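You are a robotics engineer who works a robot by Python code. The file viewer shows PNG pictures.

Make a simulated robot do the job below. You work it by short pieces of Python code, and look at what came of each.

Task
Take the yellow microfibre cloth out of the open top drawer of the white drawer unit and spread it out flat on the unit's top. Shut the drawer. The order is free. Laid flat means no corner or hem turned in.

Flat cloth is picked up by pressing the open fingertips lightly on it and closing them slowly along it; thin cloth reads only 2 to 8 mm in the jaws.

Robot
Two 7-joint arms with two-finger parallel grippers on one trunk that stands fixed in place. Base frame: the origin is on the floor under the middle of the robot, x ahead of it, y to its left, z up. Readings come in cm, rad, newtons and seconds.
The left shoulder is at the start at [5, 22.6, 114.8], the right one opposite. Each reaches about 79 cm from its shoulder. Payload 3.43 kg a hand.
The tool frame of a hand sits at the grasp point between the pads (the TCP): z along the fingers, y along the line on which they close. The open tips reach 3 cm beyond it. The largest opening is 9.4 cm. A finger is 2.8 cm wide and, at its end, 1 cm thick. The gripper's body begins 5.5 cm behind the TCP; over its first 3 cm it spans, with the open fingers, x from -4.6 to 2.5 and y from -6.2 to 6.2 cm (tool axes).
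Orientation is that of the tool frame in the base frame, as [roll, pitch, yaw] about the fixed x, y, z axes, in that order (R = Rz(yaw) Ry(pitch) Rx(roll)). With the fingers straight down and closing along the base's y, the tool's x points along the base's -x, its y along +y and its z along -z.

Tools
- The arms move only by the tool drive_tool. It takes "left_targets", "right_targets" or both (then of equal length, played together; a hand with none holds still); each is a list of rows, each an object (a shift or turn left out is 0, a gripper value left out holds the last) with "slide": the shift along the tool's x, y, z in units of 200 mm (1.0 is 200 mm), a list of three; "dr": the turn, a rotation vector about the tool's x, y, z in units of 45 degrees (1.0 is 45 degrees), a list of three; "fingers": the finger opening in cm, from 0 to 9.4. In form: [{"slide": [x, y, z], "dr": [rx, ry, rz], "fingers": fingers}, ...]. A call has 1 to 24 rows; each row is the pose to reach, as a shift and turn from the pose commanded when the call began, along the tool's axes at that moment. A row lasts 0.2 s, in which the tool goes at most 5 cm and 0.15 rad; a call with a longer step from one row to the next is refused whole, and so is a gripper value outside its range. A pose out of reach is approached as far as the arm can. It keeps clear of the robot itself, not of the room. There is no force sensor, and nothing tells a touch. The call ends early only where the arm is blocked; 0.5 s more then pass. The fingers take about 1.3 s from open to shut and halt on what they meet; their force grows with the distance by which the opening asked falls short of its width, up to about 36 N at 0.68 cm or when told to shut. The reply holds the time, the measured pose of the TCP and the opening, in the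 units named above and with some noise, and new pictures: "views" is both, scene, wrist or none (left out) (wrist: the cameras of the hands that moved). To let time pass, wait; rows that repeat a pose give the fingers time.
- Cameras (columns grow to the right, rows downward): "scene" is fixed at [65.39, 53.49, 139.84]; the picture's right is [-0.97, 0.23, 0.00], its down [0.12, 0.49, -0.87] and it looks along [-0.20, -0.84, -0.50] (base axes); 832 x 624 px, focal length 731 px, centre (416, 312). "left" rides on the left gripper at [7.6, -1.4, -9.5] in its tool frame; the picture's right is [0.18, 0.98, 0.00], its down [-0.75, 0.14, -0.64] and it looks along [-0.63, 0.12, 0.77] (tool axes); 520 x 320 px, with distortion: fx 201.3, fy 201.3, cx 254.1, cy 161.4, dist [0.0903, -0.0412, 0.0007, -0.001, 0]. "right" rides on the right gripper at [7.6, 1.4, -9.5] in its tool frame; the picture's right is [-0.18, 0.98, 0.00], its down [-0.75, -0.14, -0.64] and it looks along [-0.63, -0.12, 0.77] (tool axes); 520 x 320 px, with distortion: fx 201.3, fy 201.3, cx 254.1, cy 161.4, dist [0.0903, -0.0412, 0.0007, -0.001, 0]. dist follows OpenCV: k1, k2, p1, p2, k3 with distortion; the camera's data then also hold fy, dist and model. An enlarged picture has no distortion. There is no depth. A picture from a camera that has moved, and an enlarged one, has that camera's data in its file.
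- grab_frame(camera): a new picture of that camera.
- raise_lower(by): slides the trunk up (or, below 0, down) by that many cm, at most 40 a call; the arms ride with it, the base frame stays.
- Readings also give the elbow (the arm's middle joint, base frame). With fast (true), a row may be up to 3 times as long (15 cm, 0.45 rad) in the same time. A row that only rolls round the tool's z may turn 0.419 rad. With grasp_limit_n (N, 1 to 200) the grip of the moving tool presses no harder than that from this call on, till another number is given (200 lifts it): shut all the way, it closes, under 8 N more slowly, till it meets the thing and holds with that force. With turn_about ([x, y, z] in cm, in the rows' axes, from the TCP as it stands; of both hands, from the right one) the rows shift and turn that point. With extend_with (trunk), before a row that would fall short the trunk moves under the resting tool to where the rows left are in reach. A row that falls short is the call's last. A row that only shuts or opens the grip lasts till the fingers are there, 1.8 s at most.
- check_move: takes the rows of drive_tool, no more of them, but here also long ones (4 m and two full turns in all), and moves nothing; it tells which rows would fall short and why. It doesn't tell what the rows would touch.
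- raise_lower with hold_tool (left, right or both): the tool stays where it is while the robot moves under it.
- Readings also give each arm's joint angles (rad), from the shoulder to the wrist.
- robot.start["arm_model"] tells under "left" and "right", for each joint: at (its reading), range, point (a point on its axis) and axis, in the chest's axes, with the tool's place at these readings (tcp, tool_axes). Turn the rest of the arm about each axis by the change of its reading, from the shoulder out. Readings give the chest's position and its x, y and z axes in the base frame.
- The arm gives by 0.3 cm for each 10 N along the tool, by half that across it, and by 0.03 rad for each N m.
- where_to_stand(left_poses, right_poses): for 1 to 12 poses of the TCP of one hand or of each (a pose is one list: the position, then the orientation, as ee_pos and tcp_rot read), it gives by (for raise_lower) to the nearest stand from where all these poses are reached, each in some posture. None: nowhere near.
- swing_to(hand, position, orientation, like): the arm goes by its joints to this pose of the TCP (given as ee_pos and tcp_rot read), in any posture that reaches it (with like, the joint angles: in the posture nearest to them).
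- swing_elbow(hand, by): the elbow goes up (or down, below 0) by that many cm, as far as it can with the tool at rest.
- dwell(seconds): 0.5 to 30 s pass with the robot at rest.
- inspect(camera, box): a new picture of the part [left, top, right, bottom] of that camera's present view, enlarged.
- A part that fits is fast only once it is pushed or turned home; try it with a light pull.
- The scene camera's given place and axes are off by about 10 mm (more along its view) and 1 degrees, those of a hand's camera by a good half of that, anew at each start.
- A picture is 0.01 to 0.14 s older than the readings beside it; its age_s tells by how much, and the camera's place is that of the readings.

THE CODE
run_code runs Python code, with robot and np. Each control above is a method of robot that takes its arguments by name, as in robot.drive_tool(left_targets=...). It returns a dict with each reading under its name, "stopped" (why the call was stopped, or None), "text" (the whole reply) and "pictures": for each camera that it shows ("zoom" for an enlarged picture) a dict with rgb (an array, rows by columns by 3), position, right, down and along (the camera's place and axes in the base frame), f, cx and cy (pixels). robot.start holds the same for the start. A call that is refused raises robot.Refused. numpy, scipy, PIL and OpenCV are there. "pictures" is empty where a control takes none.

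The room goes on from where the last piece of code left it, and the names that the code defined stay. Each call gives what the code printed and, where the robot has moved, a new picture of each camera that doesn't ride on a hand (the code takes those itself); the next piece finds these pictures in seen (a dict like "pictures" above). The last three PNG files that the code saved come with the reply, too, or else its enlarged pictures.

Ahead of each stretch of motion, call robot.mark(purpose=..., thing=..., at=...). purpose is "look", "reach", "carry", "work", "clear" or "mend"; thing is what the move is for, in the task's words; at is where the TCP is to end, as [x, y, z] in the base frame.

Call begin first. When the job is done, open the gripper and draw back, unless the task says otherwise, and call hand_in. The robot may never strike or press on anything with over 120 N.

Request:
begin()

```text
The code runs in /workdir/runs/start0.
time_s: 0.0
left_ee_pos: [40.63, 5.79, 116.43]
left_tcp_rot: [-3.141, -0.001, 3.141]
left_gripper_width: 9.42
left_joint angles: [2.11, 0.4, -1.587, 1.604, -1.063, 1.742, -1.897]
left_elbow: [29.72, 32.58, 129.24]
right_ee_pos: [22.88, -16.8, 115.06]
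right_tcp_rot: [3.139, 0.001, 3.139]
right_gripper_width: 9.42
right_joint angles: [1.763, 0.766, -0.878, 2.344, -0.836, 2.011, -1.34]
right_elbow: [27.09, -42.31, 120.78]
trunk travel left (down, up): [-17.5, 9.2]
chest position: [0.08, -0.08, 114.74]
chest axes: [[1.0, -0.0004, 0.0], [0.0004, 1.0, 0.0], [0.0, 0.0, 1.0]]
at 0 s; pictures: scene
```

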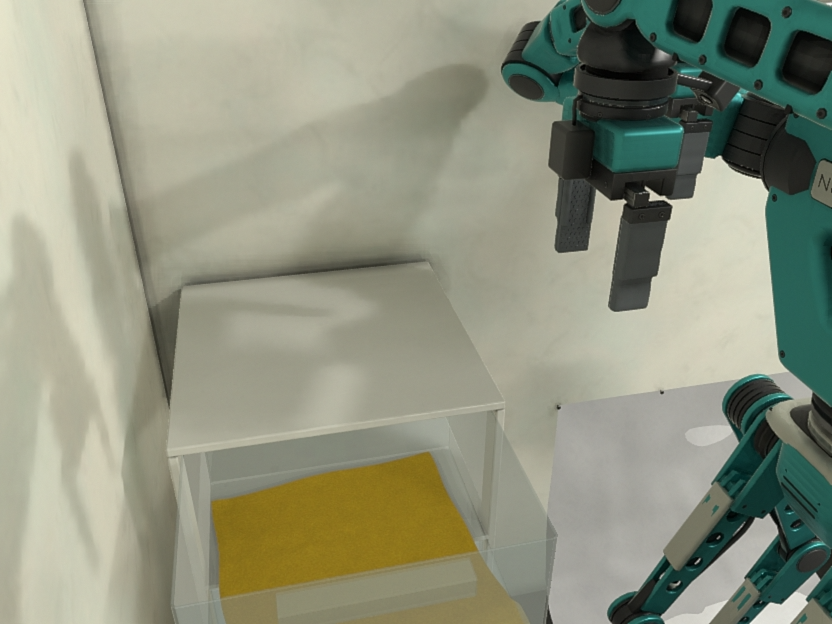

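```python
import json
print({k:(v if k not in('pictures',) else None) for k,v in robot.start.items()})
from PIL import Image
P={}
for c in ['scene','left','right']:
    r=robot.grab_frame(camera=c)
    p=r['pictures'][c]; P[c]=p
    print({k:v for k,v in p.items() if k!='rgb'})
    im=Image.fromarray(p['rgb']); im=im.resize((im.width*2,im.height*2),Image.LANCZOS); im.save(c+'0.png')
```

```text
{'stopped': None, 'text': 'time_s: 0.0\nleft_ee_pos: [40.63, 5.79, 116.43]\nleft_tcp_rot: [-3.141, -0.001, 3.141]\nleft_gripper_width: 9.42\nleft_joint angles: [2.11, 0.4, -1.587, 1.604, -1.063, 1.742, -1.897]\nleft_elbow: [29.72, 32.58, 129.24]\nright_ee_pos: [22.88, -16.8, 115.06]\nright_tcp_rot: [3.139, 0.001, 3.139]\nright_gripper_width: 9.42\nright_joint angles: [1.763, 0.766, -0.878, 2.344, -0.836, 2.011, -1.34]\nright_elbow: [27.09, -42.31, 120.78]\ntrunk travel left (down, up): [-17.5, 9.2]\nchest position: [0.08, -0.08, 114.74]\nchest axes: [[1.0, -0.0004, 0.0], [0.0004, 1.0, 0.0], [0.0, 0.0, 1.0]]', 'time_s': 0.0, 'left_ee_pos': [40.63, 5.79, 116.43], 'left_tcp_rot': [-3.141, -0.001, 3.141], 'left_gripper_width': 9.42, 'left_joint angles': [2.11, 0.4, -1.587, 1.604, -1.063, 1.742, -1.897], 'left_elbow': [29.72, 32.58, 129.24], 'right_ee_pos': [22.88, -16.8, 115.06], 'right_tcp_rot': [3.139, 0.001, 3.139], 'right_gripper_width': 9.42, 'right_joint angles': [1.763, 0.766, -0.878, 2.344, -0.836, 2.011, -1.34], 'right_elbow': [27.09, -42.31, 120.78], 'trunk travel left (down, up)': [-17.5, 9.2], 'chest position': [0.08, -0.08, 114.74], 'chest axes': [[1.0, -0.0004, 0.0], [0.0004, 1.0, 0.0], [0.0, 0.0, 1.0]], 'pictures': None, 'arm_model': {'left': {'at': [2.11098, 0.39985, -1.58685, 1.60361, -1.06256, 1.74184, -1.89665], 'range': [[-1.15192, 2.96706], [-0.40143, 2.56563], [-2.56563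, 2.56563], [0.03491, 2.51327], [-2.86234, 2.86234], [-2.00713, 2.00713], [-3.00197, 3.00197]], 'point': [[5.0, 16.12, 0.0], [5.0, 22.56, 0.0], [12.2, 26.11, 4.32], [29.68, 32.54, 14.76], [34.26, 24.48, 17.33], [40.57, 5.82, 20.74], [40.57, 5.82, 15.24]], 'axis': [[0.0, -1.0, 0.0], [-0.5142, 0.0, 0.8576], [-0.79, -0.3892, -0.4737], [0.5088, 0.0148, -0.8607], [-0.3159, 0.9333, -0.1707], [0.9472, 0.3206, 0.0001], [-0.0002, 0.0004, 1.0]], 'slides': [False, False, False, False, False, False, False], 'tcp': [40.58, 5.82, 1.74], 'tool_axes': [[-1.0, -0.0005, -0.0002], [-0.0005, 1.0, -0.0004], [0.0002, -0.0004, -1.0]]}, 'right': {'at': [1.76261, 0.76568, -0.87738, 2.34328, -0.83549, 2.00992, -1.34024], 'range': [[-1.15192, 2.96706], [-0.40143, 2.56563], [-2.56563, 2.56563], [0.03491, 2.51327], [-2.86234, 2.86234], [-2.00713, 2.00713], [-3.00197, 3.00197]], 'point': [[5.0, -16.12, 0.0], [5.0, -22.56, 0.0], [11.45, -28.88, 1.25], [27.3, -42.51, 5.63], [26.93, -34.44, 10.86], [22.81, -16.83, 19.38], [22.81, -16.83, 13.88]], 'axis': [[0.0, -1.0, 0.0], [0.1907, 0.0, -0.9817], [0.7077, -0.693, 0.1375], [-0.5815, -0.4608, 0.6705], [-0.2064, 0.8808, 0.4262], [-0.9737, -0.228, -0.0005], [0.0002, 0.0012, -1.0]], 'slides': [False, False, False, False, False, False, False], 'tcp': [22.81, -16.81, 0.38], 'tool_axes': [[-1.0, 0.0005, -0.0002], [0.0005, 1.0, 0.0012], [0.0002, 0.0012, -1.0]]}}}
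{'position': array([ 65.39,  53.49, 139.84]), 'right': array([-0.9731,  0.2304,  0.    ]), 'down': array([ 0.1154,  0.4873, -0.8656]), 'along': array([-0.1994, -0.8423, -0.5008]), 'f': 731.4, 'cx': 416.0, 'cy': 312.0, 'age_s': 0.12}
{'position': array([ 32.95,   4.37, 125.97]), 'right': array([-1.861e-01,  9.826e-01, -9.000e-04]), 'down': array([0.7537, 0.1432, 0.6414]), 'along': array([ 0.6303,  0.1186, -0.7672]), 'f': 201.3, 'cx': 254.1, 'cy': 161.4, 'fy': 201.3, 'dist': array([ 0.0903, -0.0412,  0.0007, -0.001 ,  0.    ]), 'model': 'radial', 'age_s': 0.112}
{'position': array([ 15.08, -15.46, 124.62]), 'right': array([0.1862, 0.9825, 0.0014]), 'down': array([ 0.754 , -0.1438,  0.6409]), 'along': array([ 0.6299, -0.1182, -0.7676]), 'f': 201.3, 'cx': 254.1, 'cy': 161.4, 'fy': 201.3, 'dist': array([ 0.0903, -0.0412,  0.0007, -0.001 ,  0.    ]), 'model': 'radial', 'age_s': 0.116}
at 0 s; pictures: scene0.png, left0.png, right0.png
```

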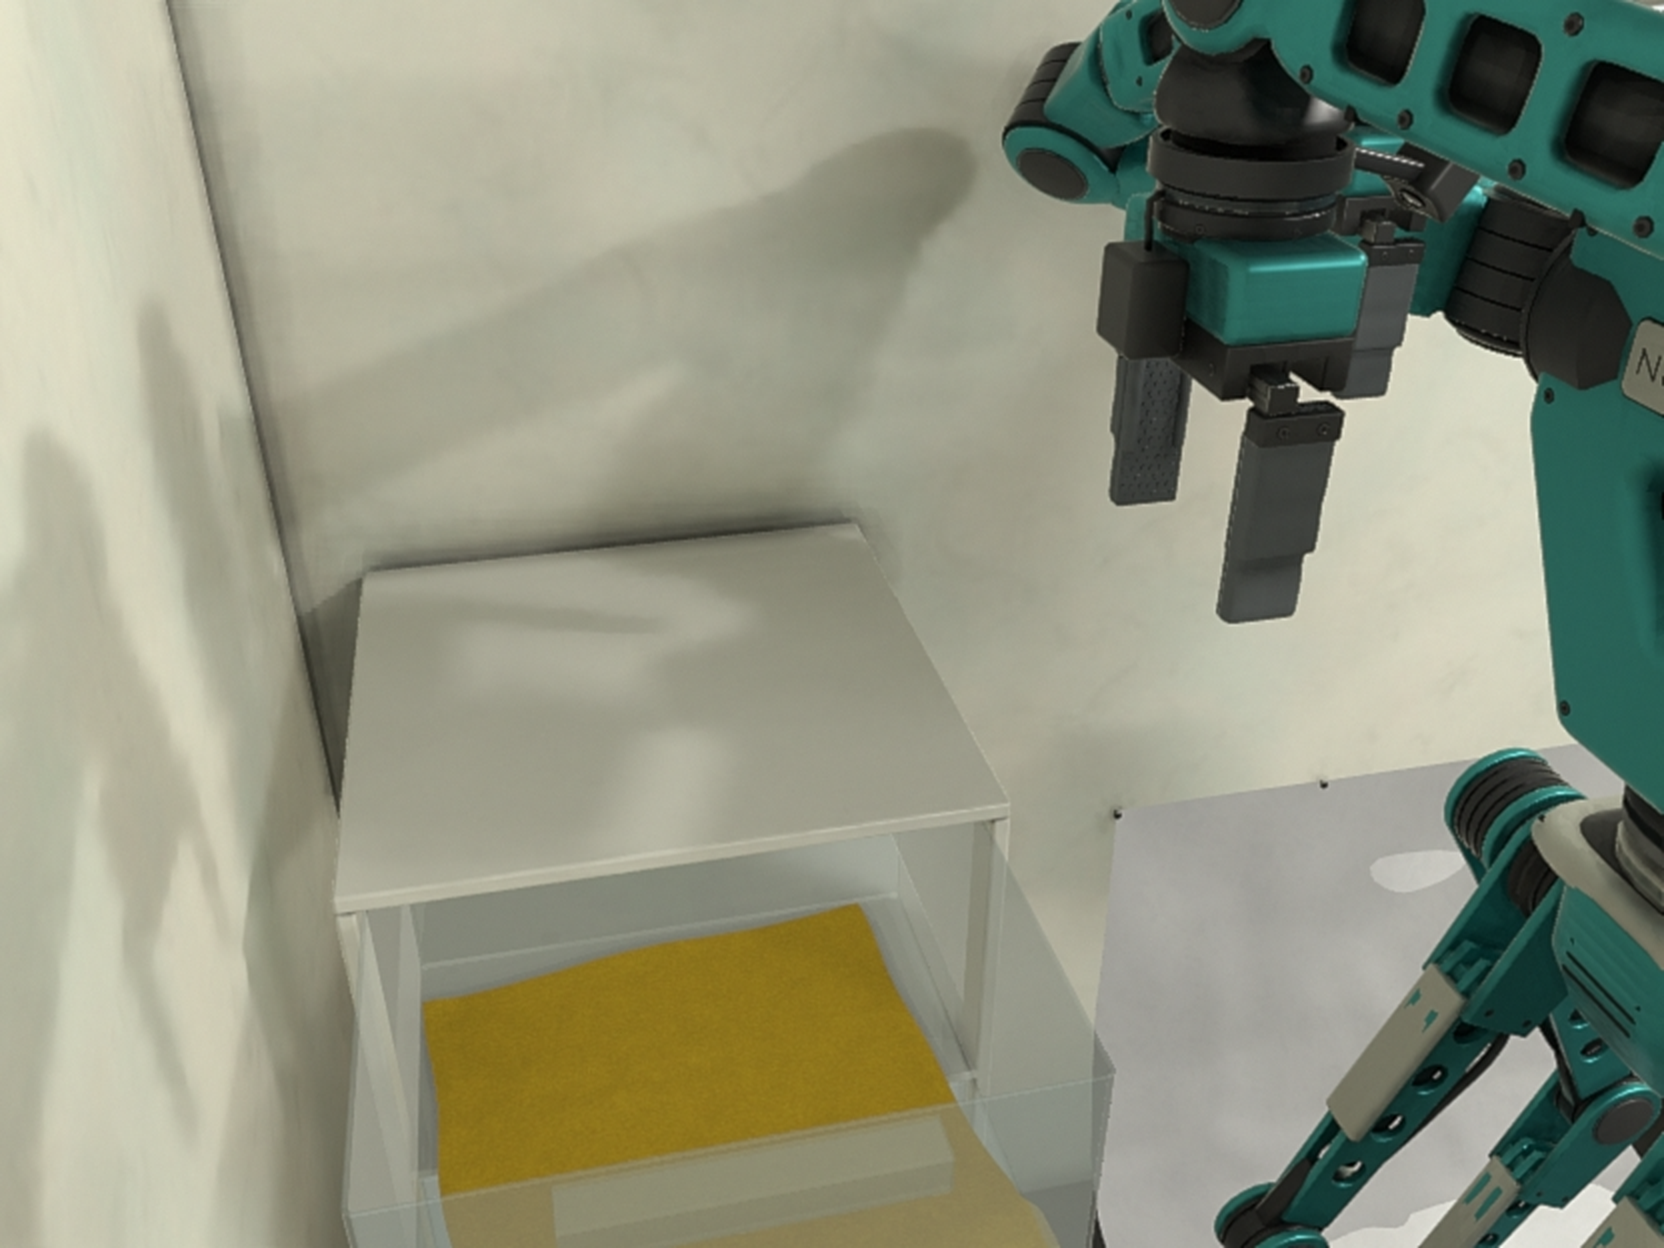

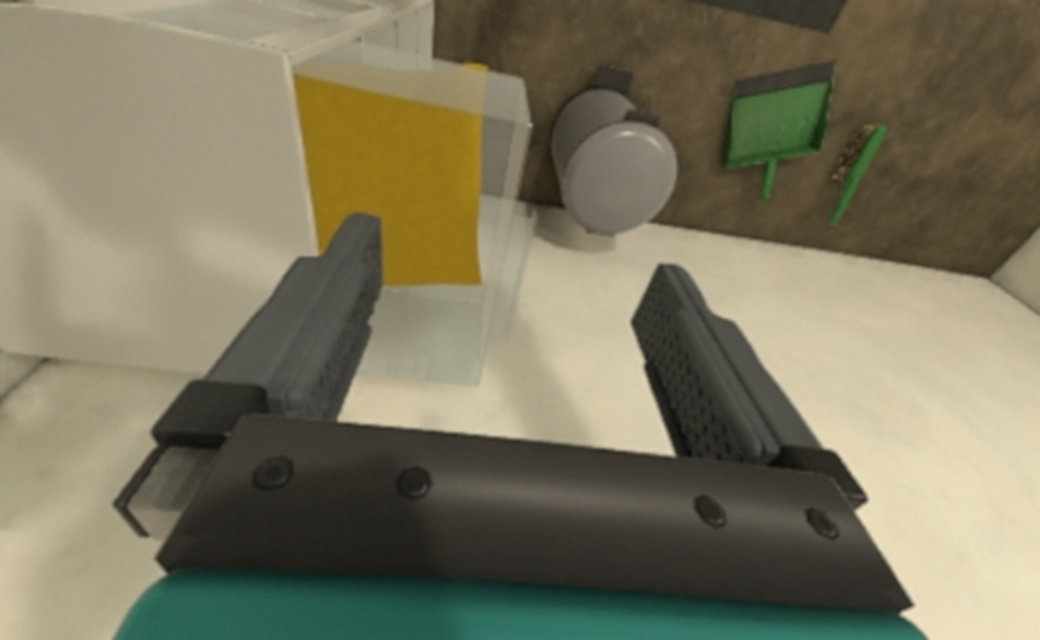

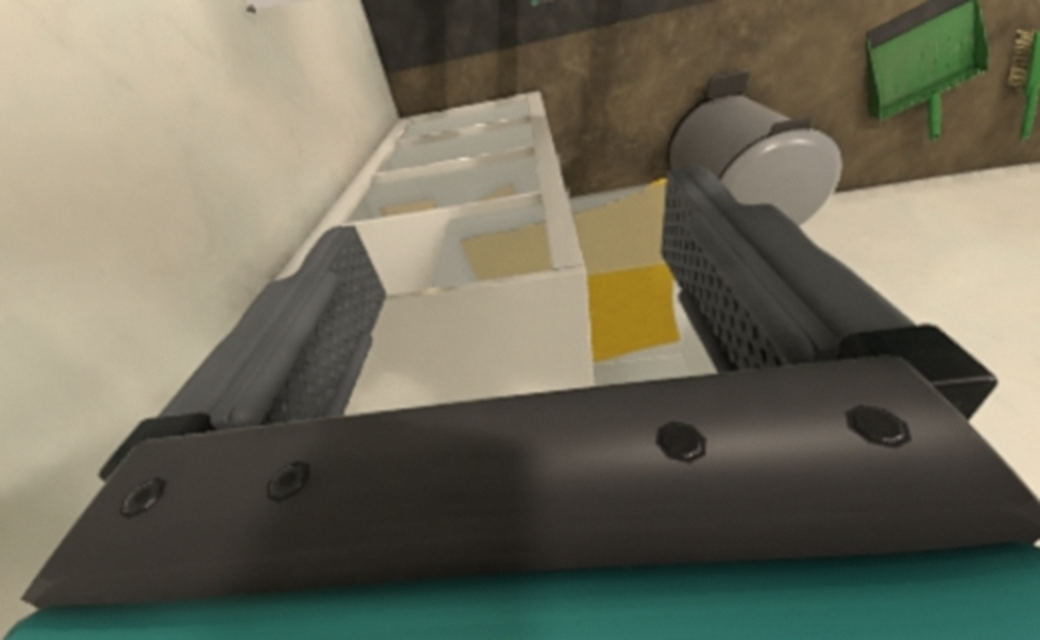

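```python
import cv2
def ray(p,u,v):
    if 'dist' in p and p.get('dist') is not None:
        K=np.array([[p['f'],0,p['cx']],[0,p.get('fy',p['f']),p['cy']],[0,0,1]])
        x,y=cv2.undistortPoints(np.array([[[u,v]]],float),K,np.array(p['dist']))[0,0]
    else:
        x=(u-p['cx'])/p['f']; y=(v-p['cy'])/p['f']
    d=np.array(p['along'])+x*np.array(p['right'])+y*np.array(p['down'])
    return np.array(p['position'],float),d/np.linalg.norm(d)
def onz(p,u,v,z):
    o,d=ray(p,u,v); return o+d*(z-o[2])/d[2]
def onax(p,u,v,ax,val):
    o,d=ray(p,u,v); return o+d*(val-o[ax])/d[ax]
def tri(*obs):
    A=np.zeros((3,3));b=np.zeros(3);R=[]
    for p,u,v in obs:
        o,d=ray(p,u,v);M=np.eye(3)-np.outer(d,d);A+=M;b+=M@o;R.append((o,M))
    X=np.linalg.solve(A,b)
    return X.round(2),[round(float(np.linalg.norm(M@(X-o))),2) for o,M in R]
def proj(p,X):
    X=np.atleast_2d(np.array(X,float))-np.array(p['position'])
    c=np.stack([X@p['right'],X@p['down'],X@p['along']],1)
    if p.get('dist') is not None:
        K=np.array([[p['f'],0,p['cx']],[0,p.get('fy',p['f']),p['cy']],[0,0,1]])
        return cv2.projectPoints(c,np.zeros(3),np.zeros(3),K,np.array(p['dist']))[0][:,0]
    return np.stack([p['cx']+p['f']*c[:,0]/c[:,2],p['cy']+p['f']*c[:,1]/c[:,2]],1)
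Z={}
for n,c,b in [('a','scene',[150,384,590,624]),('b','left',[120,0,320,200]),('c','right',[170,30,370,210])]:
    r=robot.inspect(camera=c,box=b); p=r['pictures']['zoom']; Z[n]=p
    print(p['rgb'].shape,{k:v for k,v in p.items() if k!='rgb'})
    Image.fromarray(p['rgb']).save(n+'.png')
```

```text
(624, 832, 3) {'position': array([ 65.39,  53.49, 139.84]), 'right': array([-0.9731,  0.2304,  0.    ]), 'down': array([ 0.1154,  0.4873, -0.8656]), 'along': array([-0.1994, -0.8423, -0.5008]), 'f': 1383.0, 'cx': 503.0, 'cy': 34.0, 'age_s': 0.12}
(321, 520, 3) {'position': array([ 32.95,   4.37, 125.97]), 'right': array([-1.861e-01,  9.826e-01, -9.000e-04]), 'down': array([0.7537, 0.1432, 0.6414]), 'along': array([ 0.6303,  0.1186, -0.7672]), 'f': 333.7, 'cx': 313.2, 'cy': 257.3, 'age_s': 0.112}
(321, 520, 3) {'position': array([ 15.08, -15.46, 124.62]), 'right': array([0.1862, 0.9825, 0.0014]), 'down': array([ 0.754 , -0.1438,  0.6409]), 'along': array([ 0.6299, -0.1182, -0.7676]), 'f': 367.1, 'cx': 232.1, 'cy': 232.8, 'age_s': 0.116}
at 0 s; pictures: a.png, b.png, c.png
```

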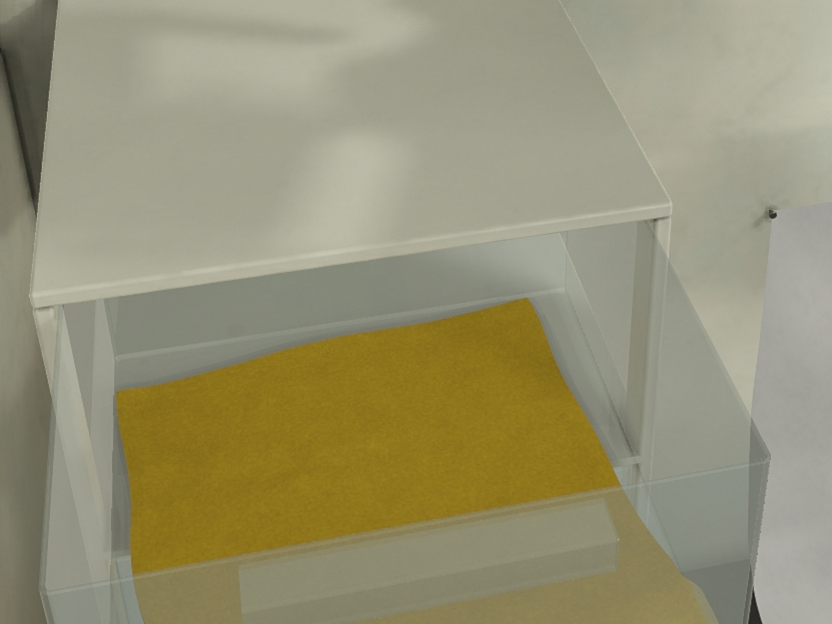

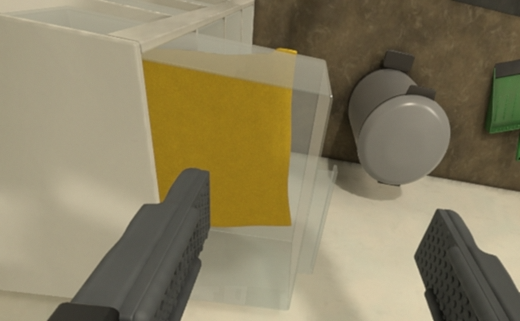

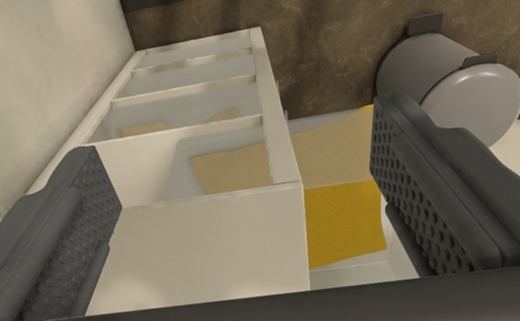

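```python
for n,c,b in [('d','scene',[440,520,580,624]),('e','left',[200,10,285,70]),('f','right',[280,70,360,130])]:
    r=robot.inspect(camera=c,box=b); p=r['pictures']['zoom']; Z[n]=p
    print(p['rgb'].shape,{k:v for k,v in p.items() if k in('f','cx','cy')})
    im=Image.fromarray(p['rgb'])
    if c!='scene': im=im.resize((im.width*2,im.height*2),Image.LANCZOS)
    im.save(n+'.png')
S,L,R=P['scene'],P['left'],P['right']
print('top front near',tri((Z['a'],671,204),(Z['b'],139,42),(Z['c'],302,181)))
```

```text
(624, 832, 3) {'f': 4346.6, 'cx': -142.6, 'cy': -1230.2}
(321, 520, 3) {'f': 1140.6, 'cx': 323.7, 'cy': 828.5}
(321, 520, 3) {'f': 1092.6, 'cx': -90.8, 'cy': 487.9}
top front near (array([ 39.83, -11.43,  87.57]), [0.53, 0.94, 0.53])
at 0 s; pictures: d.png, e.png, f.png
```

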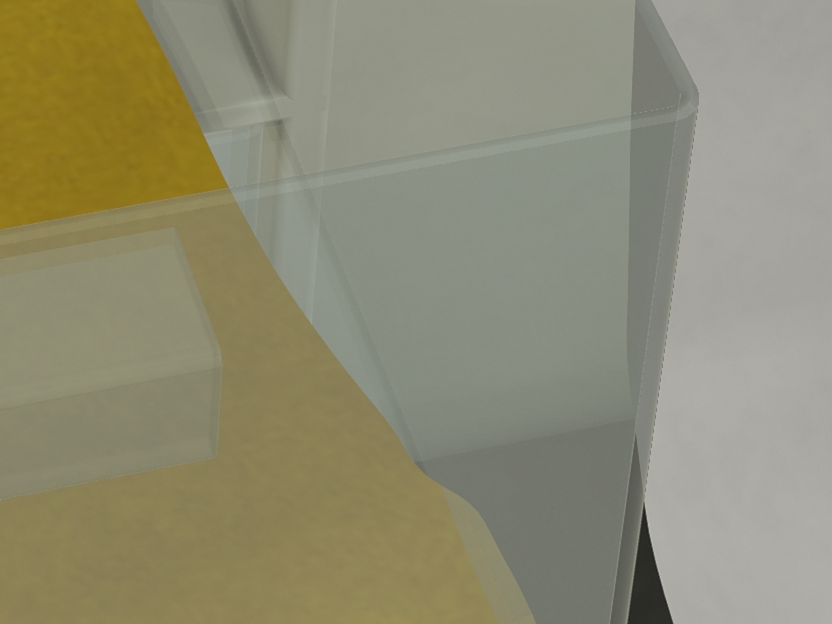

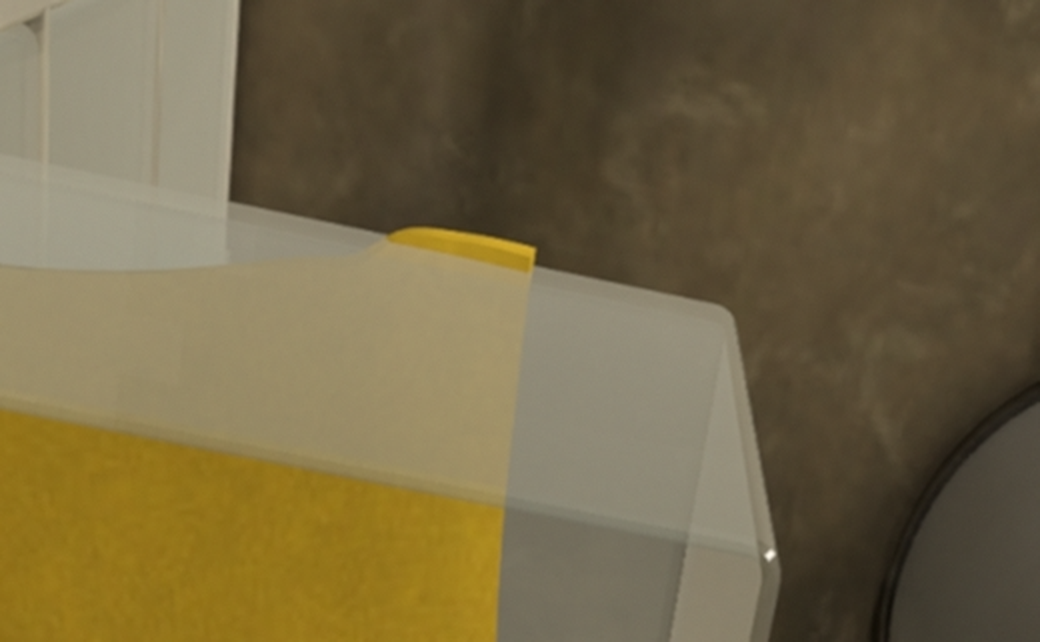

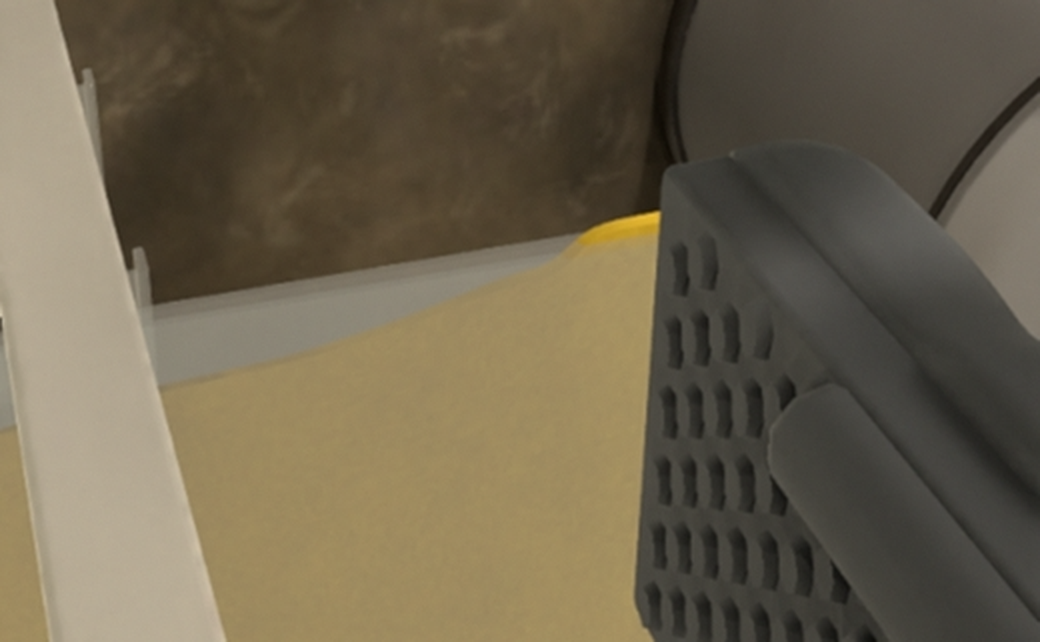

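```python
a,b,c=Z['a'],Z['b'],Z['c']
print('drawer front top near',tri((Z['d'],693,100),(Z['e'],770/2,554/2)))
print('drawer front top far',tri((a,42,592),(b,289,308)))
print('cloth back near',tri((a,527,298),(c,191,157)))
print('cloth front far',tri((b,291,226),(c,387,249)))
for z in (86.5,87.5):
    print(z,[onz(S,u/2,v/2,z).round(1) for u,v in [(1008,805),(337,903),(856,523),(367,572)]])
for z in (68,69,70,71):
    print(z,'cloth',onz(a,527,298,z).round(1),onz(a,117,393,z).round(1),onz(b,291,226,z).round(1),onz(Z['e'],535/2,248/2,z).round(1),'drawer bottom front near',onz(Z['e'],730/2,308/2,z).round(1))
for n,cc,bb in [('g','scene',[150,240,530,480]),('h','left',[150,120,290,206]),('i','right',[180,40,310,120])]:
    r=robot.inspect(camera=cc,box=bb); p=r['pictures']['zoom']; Z[n]=p
    im=Image.fromarray(p['rgb'])
    im=im.resize((im.width*2,im.height*2),Image.LANCZOS)
    im.save(n+'.png')
```

```text
drawer front top near (array([41.67,  8.4 , 87.14]), [0.61, 0.61])
drawer front top far (array([76.22,  8.53, 87.37]), [0.35, 0.35])
cloth back near (array([ 44.13, -28.17,  66.89]), [0.03, 0.03])
cloth front far (array([74.08,  7.39, 66.13]), [0.25, 0.25])
86.5 [array([ 38.9, -12.7,  86.5]), array([ 77.6, -12.8,  86.5]), array([ 38.4, -52. ,  86.5]), array([ 77.4, -52.4,  86.5])]
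87.5 [array([ 39.4, -11.5,  87.5]), array([ 77.3, -11.5,  87.5]), array([ 38.9, -50. ,  87.5]), array([ 77.2, -50.4,  87.5])]
68 cloth [ 44.4 -26.9  68. ] [ 75.5 -23.8  68. ] [73.   7.2 68. ] [41.6  3.5 68. ] drawer bottom front near [41.9  7.9 68. ]
69 cloth [ 44.7 -25.8  69. ] [ 75.4 -22.7  69. ] [72.3  7.1 69. ] [41.5  3.5 69. ] drawer bottom front near [41.8  7.8 69. ]
70 cloth [ 45.  -24.7  70. ] [ 75.2 -21.6  70. ] [71.6  7.1 70. ] [41.3  3.5 70. ] drawer bottom front near [41.6  7.8 70. ]
71 cloth [ 45.3 -23.5  71. ] [ 75.1 -20.5  71. ] [71.  7. 71.] [41.2  3.5 71. ] drawer bottom front near [41.5  7.7 71. ]
at 0 s; pictures: g.png, h.png, i.png
```

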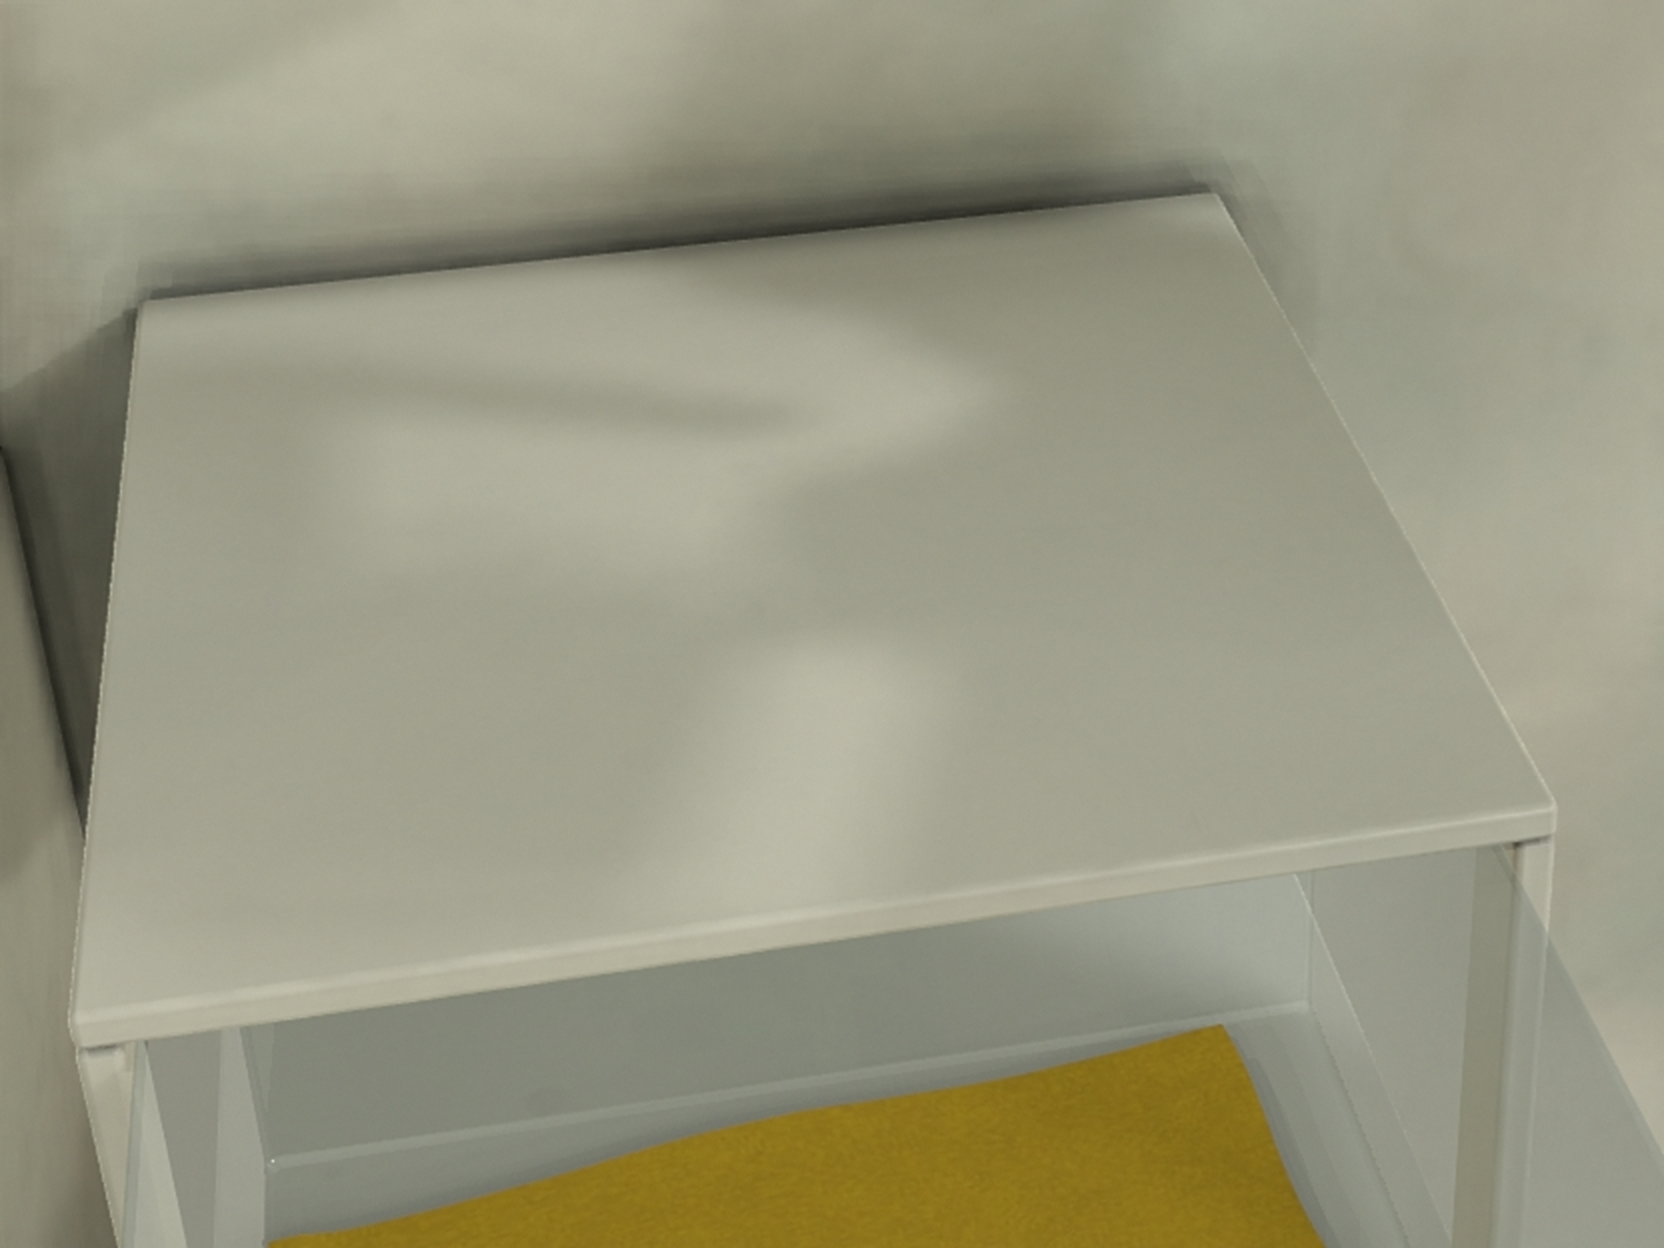

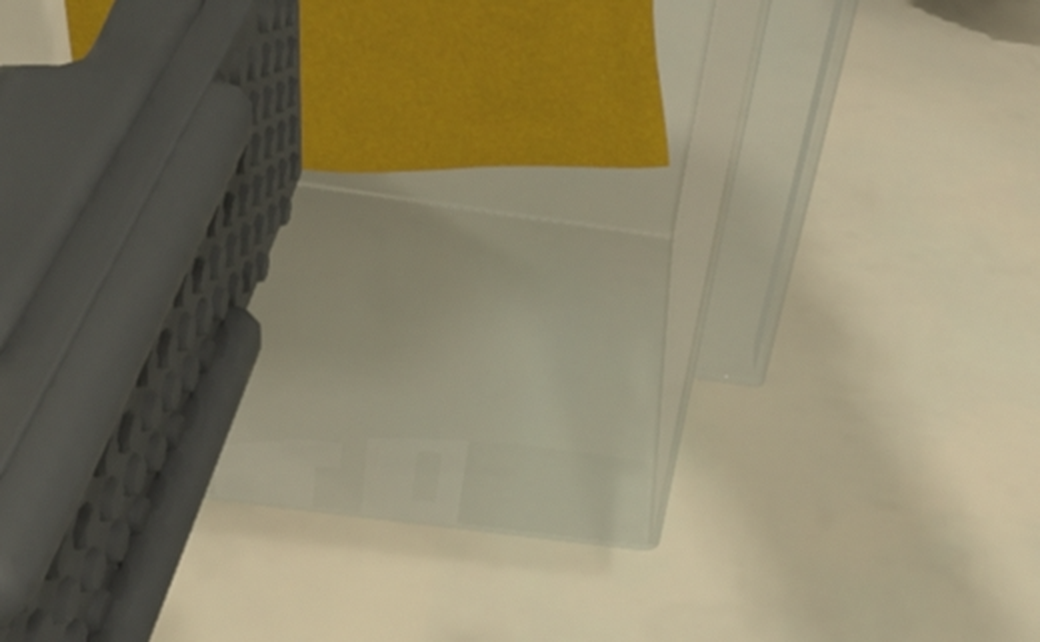

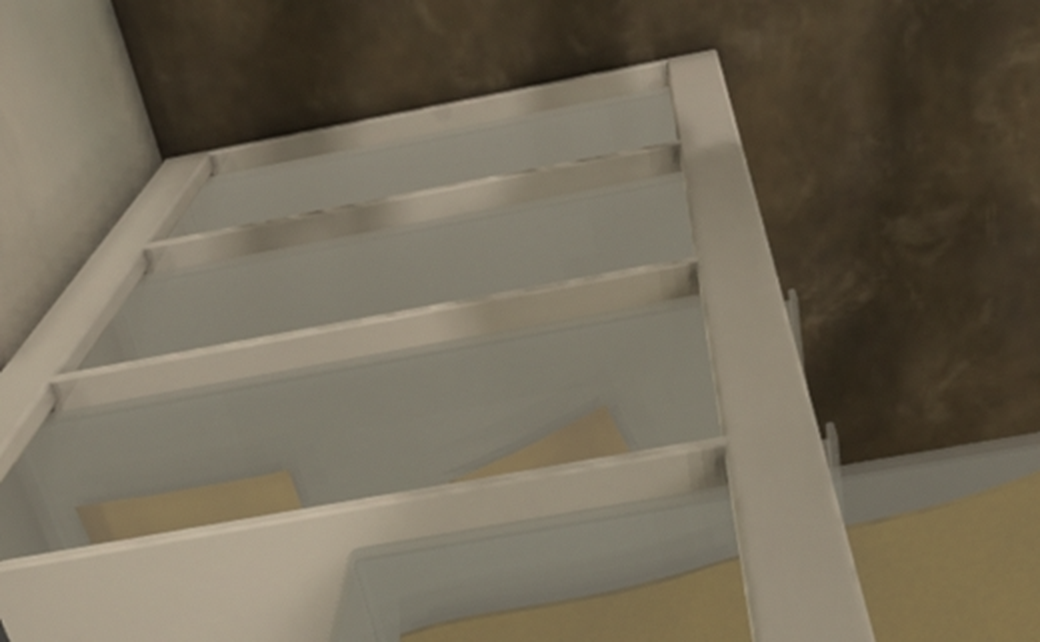

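```python
from scipy.spatial.transform import Rotation as Rot
from PIL import ImageDraw
def pose(r,h): return np.array(r[h+'_ee_pos'],float),Rot.from_euler('xyz',r[h+'_tcp_rot']).as_matrix()
r=robot.inspect(camera='scene',box=[480,0,832,320]); p=r['pictures']['zoom']; Z['hand']=p
im=Image.fromarray(p['rgb']).resize((1664,1248),Image.LANCZOS); d=ImageDraw.Draw(im)
pl,Rl=pose(robot.start,'left'); pr,Rr=pose(robot.start,'right')
for (pp,RR,col) in [(pl,Rl,'red'),(pr,Rr,'blue')]:
  for q in [(1.4,5.7,3),(-1.4,5.7,3),(1.4,-4.7,3),(-1.4,-4.7,3),(0,0,-19),(0,0,-13.5),(7.6,-1.4 if col=='red' else 1.4,-9.5),(-4.6,0,-5.5),(2.5,4.5,-5.5),(-2.5,4.5,-5.5),(-2.5,-4.5,-5.5)]:
    u,v=proj(p,pp+RR@np.array(q))[0]*2; d.ellipse([u-4,v-4,u+4,v+4],fill=col); d.text((u+5,v),str(q),fill=col)
im.save('hand.png'); print({k:v for k,v in p.items() if k in('f','cx','cy')})
```

```text
{'f': 1426.2, 'cx': 20.8, 'cy': 608.4}
at 0 s; pictures: hand.png
```

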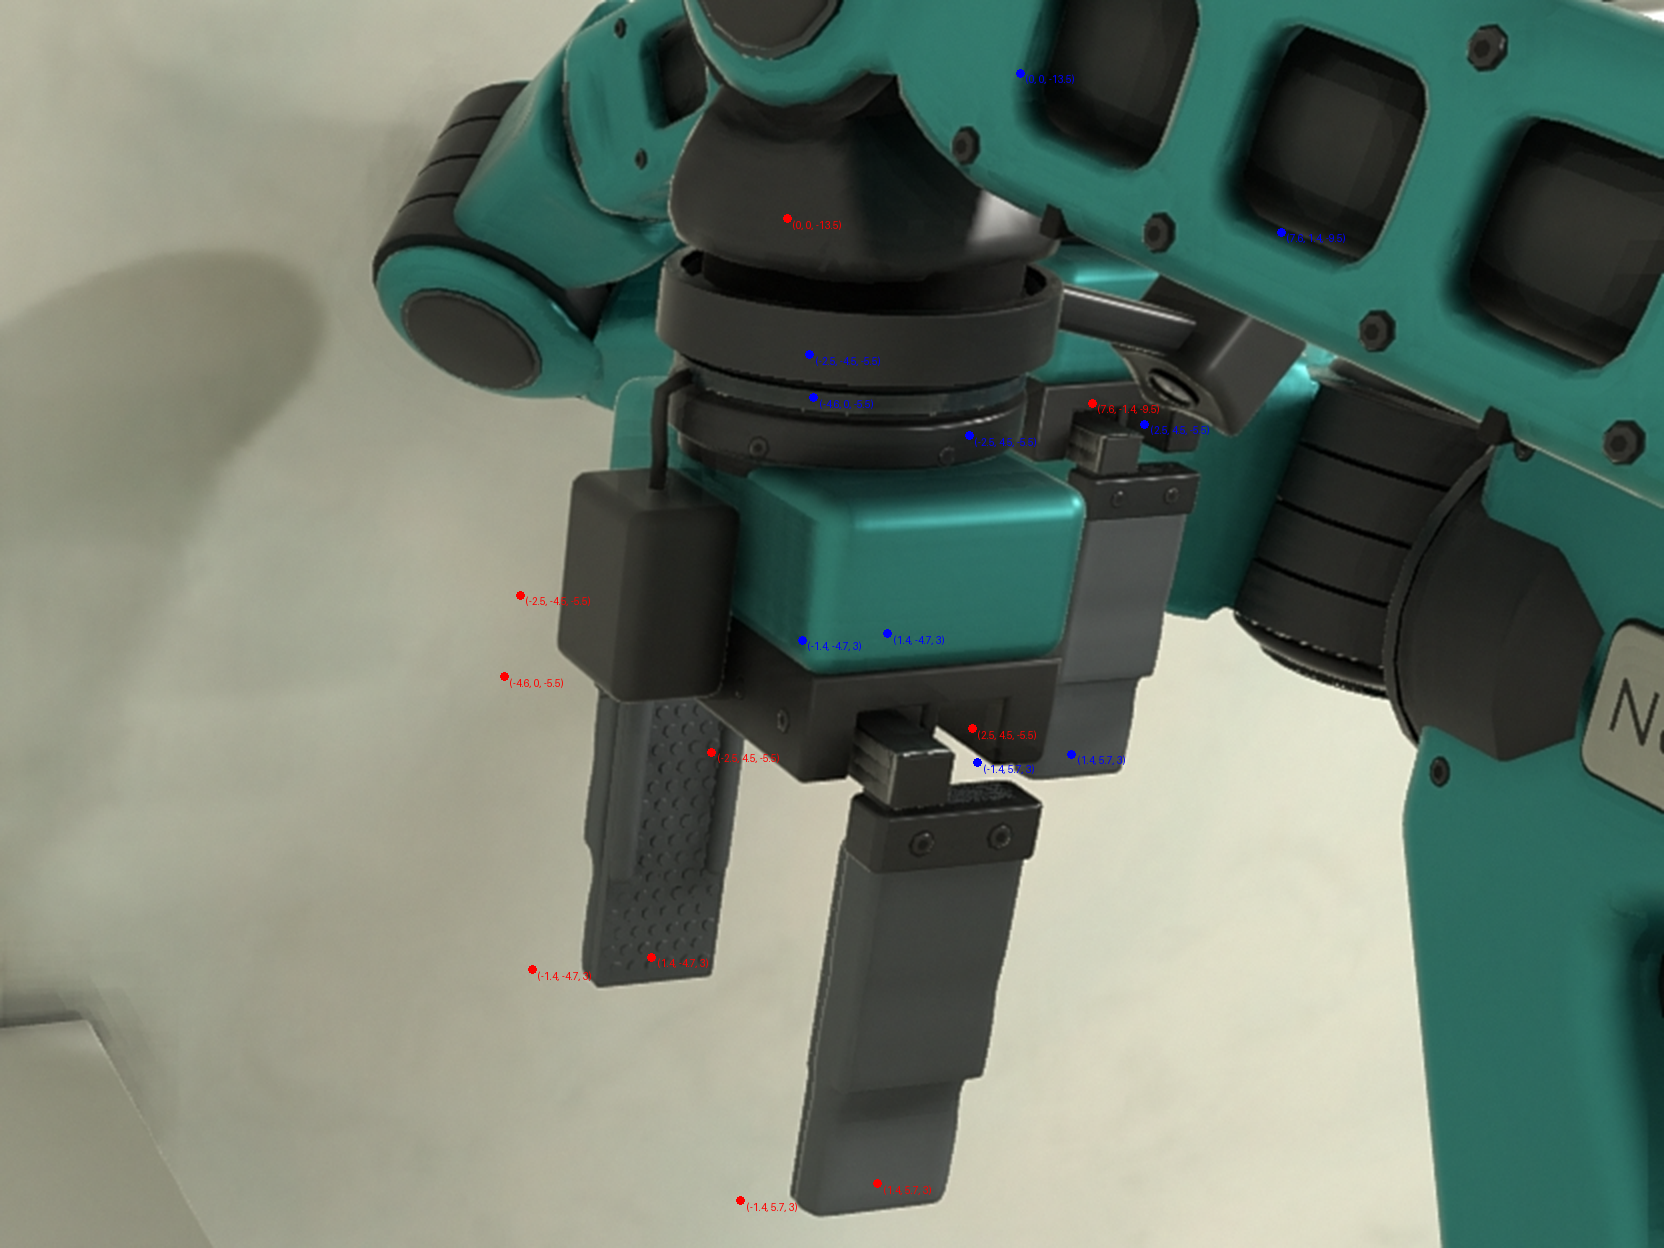

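```python
from scipy.optimize import least_squares
def corr(p,c):
    # c: 3 shift (camera axes), 3 rot (camera axes)
    q=dict(p); B=np.stack([p['right'],p['down'],p['along']],1)
    q['position']=np.array(p['position'])+B@c[:3]; B2=B@Rot.from_rotvec(c[3:]).as_matrix()
    q['right'],q['down'],q['along']=B2.T; return q
names=['x0','x1','y0','y1','zt','dx0','dx1','dyf','dzr','dzf','dyb','yaw']
g0=np.array([39.5,77.5,-50,-11.5,87.5,41.7,76,8.4,86.5,66.5,-30,0.])
def GP(g,expr):
    D=dict(zip(names,g)); X=np.array(eval(expr,{},D),float); cen=np.array([58,-11,0.])
    return cen+Rot.from_euler('z',D['yaw']).apply(X-cen)
OBS=[] # (cam,pic,u,v,expr or point or free name)
H=Z['hand']
for q,uv in [((1.4,5.7,3),(945,1201)),((-1.4,5.7,3),(808,1219)),((1.4,-4.7,3),(713,975)),((-1.4,-4.7,3),(596,988))]:
    OBS.append(('scene',H,uv[0]/2,uv[1]/2,pl+Rl@np.array(q)))
for q,uv in [((1.4,5.7,3),(1122,771)),((-1.4,5.7,3),(1027,780))]:
    OBS.append(('scene',H,uv[0]/2,uv[1]/2,pr+Rr@np.array(q)))
g=Z['g']
OBS+=[('scene',g,1556/2,802/2,'(x0,y1,zt)'),('scene',g,72/2,1021/2,'(x1,y1,zt)'),('scene',g,1217/2,192/2,'(x0,y0,zt)'),('scene',g,143/2,300/2,'(x1,y0,zt)'),
 ('left',b,139,42,'(x0,y1,zt)'),('right',c,302,181,'(x0,y1,zt)'),('right',Z['i'],717/2,50/2,'(x0,y1,0)'),('right',Z['i'],163/2,160/2,'(x0,y0,0)'),
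 ('scene',Z['d'],700,101,'(dx0,dyf,dzr)'),('left',Z['e'],782/2,556/2,'(dx0,dyf,dzr)'),('scene',a,40,593,'(dx1,dyf,dzr)'),('left',Z['h'],660/2,549/2,'(dx1,dyf,dzr)'),
 ('left',Z['e'],735/2,308/2,'(dx0,dyf,dzf-0.3)'),('left',Z['h'],671/2,238/2,'(dx1-0.3,dyf-0.3,dzf)'),
 ('scene',g,1308/2,1008/2,'(dx0+0.3,dyb+0.3,dzf)'),('scene',g,270/2,1167/2,'(dx1-0.3,dyb+0.3,dzf)'),('right',Z['i'],354/2,550/2,'(dx0,dyb,dzf-0.3)'),
 ('scene',g,1222/2,1023/2,'BN'),('right',c,191,157,'BN'),('left',Z['h'],669/2,166/2,'FF'),('right',c,387,249,'FF'),('scene',a,117,393,'BF')]
FREE={'BN':[44,-28,67],'FF':[74,7,67],'BF':[75,-25,67]}
cams=['scene','left','right']
def solve():
    fk=list(FREE)
    def unpack(x): return x[:12],{c_:x[12+6*i:18+6*i] for i,c_ in enumerate(cams)},{k:x[30+3*i:33+3*i] for i,k in enumerate(fk)}
    def res(x,show=False):
        G,C,F=unpack(x); out=[]
        for cam,p,u,v,e in OBS:
            X=e if not isinstance(e,str) else (F[e] if e in F else GP(G,e))
            q=corr(p,C[cam]); er=(proj(q,X)[0]-[u,v])/p['f']*(731/1.0 if cam=='scene' else 201/0.5)
            if show: print(cam,e,er.round(1))
            out+=list(er)
        for cam in cams:
            s=1 if cam=='scene' else .6
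            out+=list(C[cam][:3]/(np.array([.7,.7,1.2])*s))+list(C[cam][3:]/(0.012*s))
        for k in fk:
            if k in('BN','FF','BF','FN'): out.append((F[k][2]-G[9]-0.3)/0.15)
        out.append(G[11]/0.02)
        return np.array(out)
    x0=np.concatenate([g0,np.zeros(18)]+[FREE[k] for k in fk])
    s=least_squares(res,x0,loss='soft_l1'); res(s.x,True)
    G,C,F=unpack(s.x); sd=np.sqrt(np.diag(np.linalg.inv(s.jac.T@s.jac)))
    print({n:(round(v,2),round(e,2)) for n,v,e in zip(names,G,sd)}); print({k:v.round(3) for k,v in C.items()}); print({k:v.round(1) for k,v in F.items()})
    return G,C,F
G,C,F=solve()
# arm model
AM=robot.start['arm_model']
def fk(h,q,chest):
    m=AM[h]; T=np.eye(4); pts=[]
    for i in range(7):
        pt=np.array(m['point'][i]); ax=np.array(m['axis'][i]); ax=ax/np.linalg.norm(ax)
        pts.append(T[:3,:3]@pt+T[:3,3]+chest)
        Rm=Rot.from_rotvec(ax*(q[i]-m['at'][i])).as_matrix(); A=np.eye(4);A[:3,:3]=Rm;A[:3,3]=pt-Rm@pt; T=T@A
    return T[:3,:3]@np.array(m['tcp'])+T[:3,3]+chest, T[:3,:3]@np.array(m['tool_axes']).T, np.array(pts)
def ik(h,p,Rm,q0,chest,w=0.3):
    rg=np.array(AM[h]['range'])
    def f(q):
        a_,b_,_=fk(h,q,chest); return np.concatenate([a_-p,30*Rot.from_matrix(b_.T@Rm).as_rotvec(),w*(q-q0)])
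    s=least_squares(f,np.clip(q0,rg[:,0]+1e-3,rg[:,1]-1e-3),bounds=(rg[:,0],rg[:,1])); return s.x,np.linalg.norm(s.fun[:6])
def ori(az_cam,tilt,tilt_az=None):
    # fingers down, camera side toward az_cam, then fingers tilted by tilt toward tilt_az (deg)
    a_=np.radians(az_cam); x=np.array([np.cos(a_),np.sin(a_),0]); z=np.array([0,0,-1.]); R0=np.stack([x,np.cross(z,x),z],1)
    t=np.radians(az_cam if tilt_az is None else tilt_az); ax=np.cross(z,[np.cos(t),np.sin(t),0])
    return Rot.from_rotvec(ax*np.radians(tilt)).as_matrix()@R0
print(fk('right',robot.start['right_joint angles'],np.array([0.08,-0.08,114.74])))
```

```text
scene [ 39.23037464  11.48905153 113.4280239 ] [-0.3  0.1]
scene [ 42.03037275  11.4873921  113.4252239 ] [ 0.2 -0.2]
scene [ 39.22421721   1.08905518 113.4341875 ] [0.1 0. ]
scene [ 42.02421532   1.08739575 113.4313875 ] [-0.2 -0.1]
scene [ 21.49778883 -11.08863842 112.07338968] [-0.3  0.1]
scene [ 24.29777802 -11.09589784 112.07618968] [ 0.2 -0.1]
scene (x0,y1,zt) [1.2 1.2]
scene (x1,y1,zt) [0.2 0.4]
scene (x0,y0,zt) [-0.  -0.5]
scene (x1,y0,zt) [-0.2  0.1]
left (x0,y1,zt) [-0.6  0.1]
right (x0,y1,zt) [0.  0.8]
right (x0,y1,0) [-0.3 -0.5]
right (x0,y0,0) [0.3 0.3]
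scene (dx0,dyf,dzr) [-0.1 -0.2]
left (dx0,dyf,dzr) [ 0.1 -0.4]
scene (dx1,dyf,dzr) [-0.3 -0.3]
left (dx1,dyf,dzr) [-0.8 -0.6]
left (dx0,dyf,dzf-0.3) [0.9 1.6]
left (dx1-0.3,dyf-0.3,dzf) [ 0.6 -0.9]
scene (dx0+0.3,dyb+0.3,dzf) [-0.1 -0.7]
scene (dx1-0.3,dyb+0.3,dzf) [-0.4 -0.3]
right (dx0,dyb,dzf-0.3) [ 0.6 -0.6]
scene BN [0.5 0.8]
right BN [-0.5  0.7]
left FF [-0.1  0.6]
right FF [-0.1 -0.8]
scene BF [0. 0.]
{'x0': (np.float64(40.45), np.float64(0.21)), 'x1': (np.float64(79.34), np.float64(0.35)), 'y0': (np.float64(-51.17), np.float64(0.54)), 'y1': (np.float64(-12.03), np.float64(0.34)), 'zt': (np.float64(87.66), np.float64(0.34)), 'dx0': (np.float64(42.06), np.float64(0.2)), 'dx1': (np.float64(78.01), np.float64(0.35)), 'dyf': (np.float64(7.81), np.float64(0.31)), 'dzr': (np.float64(86.42), np.float64(0.33)), 'dzf': (np.float64(66.54), np.float64(0.52)), 'dyb': (np.float64(-29.8), np.float64(0.45)), 'yaw': (np.float64(-0.0), np.float64(0.0))}
{'scene': array([-1.271e+00, -3.050e-01, -8.450e-01,  0.000e+00, -4.000e-03,
       -1.000e-03]), 'left': array([-0.551, -0.139, -0.301,  0.001, -0.   ,  0.006]), 'right': array([-2.600e-02,  1.040e+00,  1.164e+00,  2.000e-03, -1.000e-03,
       -6.000e-03])}
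{'BN': array([ 45.6, -28.7,  66.9]), 'FF': array([73.6,  6.7, 66.9]), 'BF': array([ 77.5, -25.5,  66.8])}
(array([ 22.89486437, -16.91932231, 115.10488772]), array([[-9.99999057e-01,  8.74301226e-04,  1.18734292e-03],
       [ 8.73416299e-04,  1.00000032e+00, -5.42689957e-04],
       [-1.18841593e-03, -5.41752094e-04, -9.99999888e-01]]), array([[  5.08      , -16.2       , 114.74      ],
       [  5.08      , -22.64      , 114.74      ],
       [ 11.52752654, -28.96210208, 115.99212891],
       [ 27.37225537, -42.59677735, 120.37664695],
       [ 27.00005685, -34.52264606, 125.60011057],
       [ 22.87610432, -16.90621236, 134.10488446],
       [ 22.88153381, -16.91579699, 128.60489549]]))
at 0 s; pictures: none, as the robot has not moved
```

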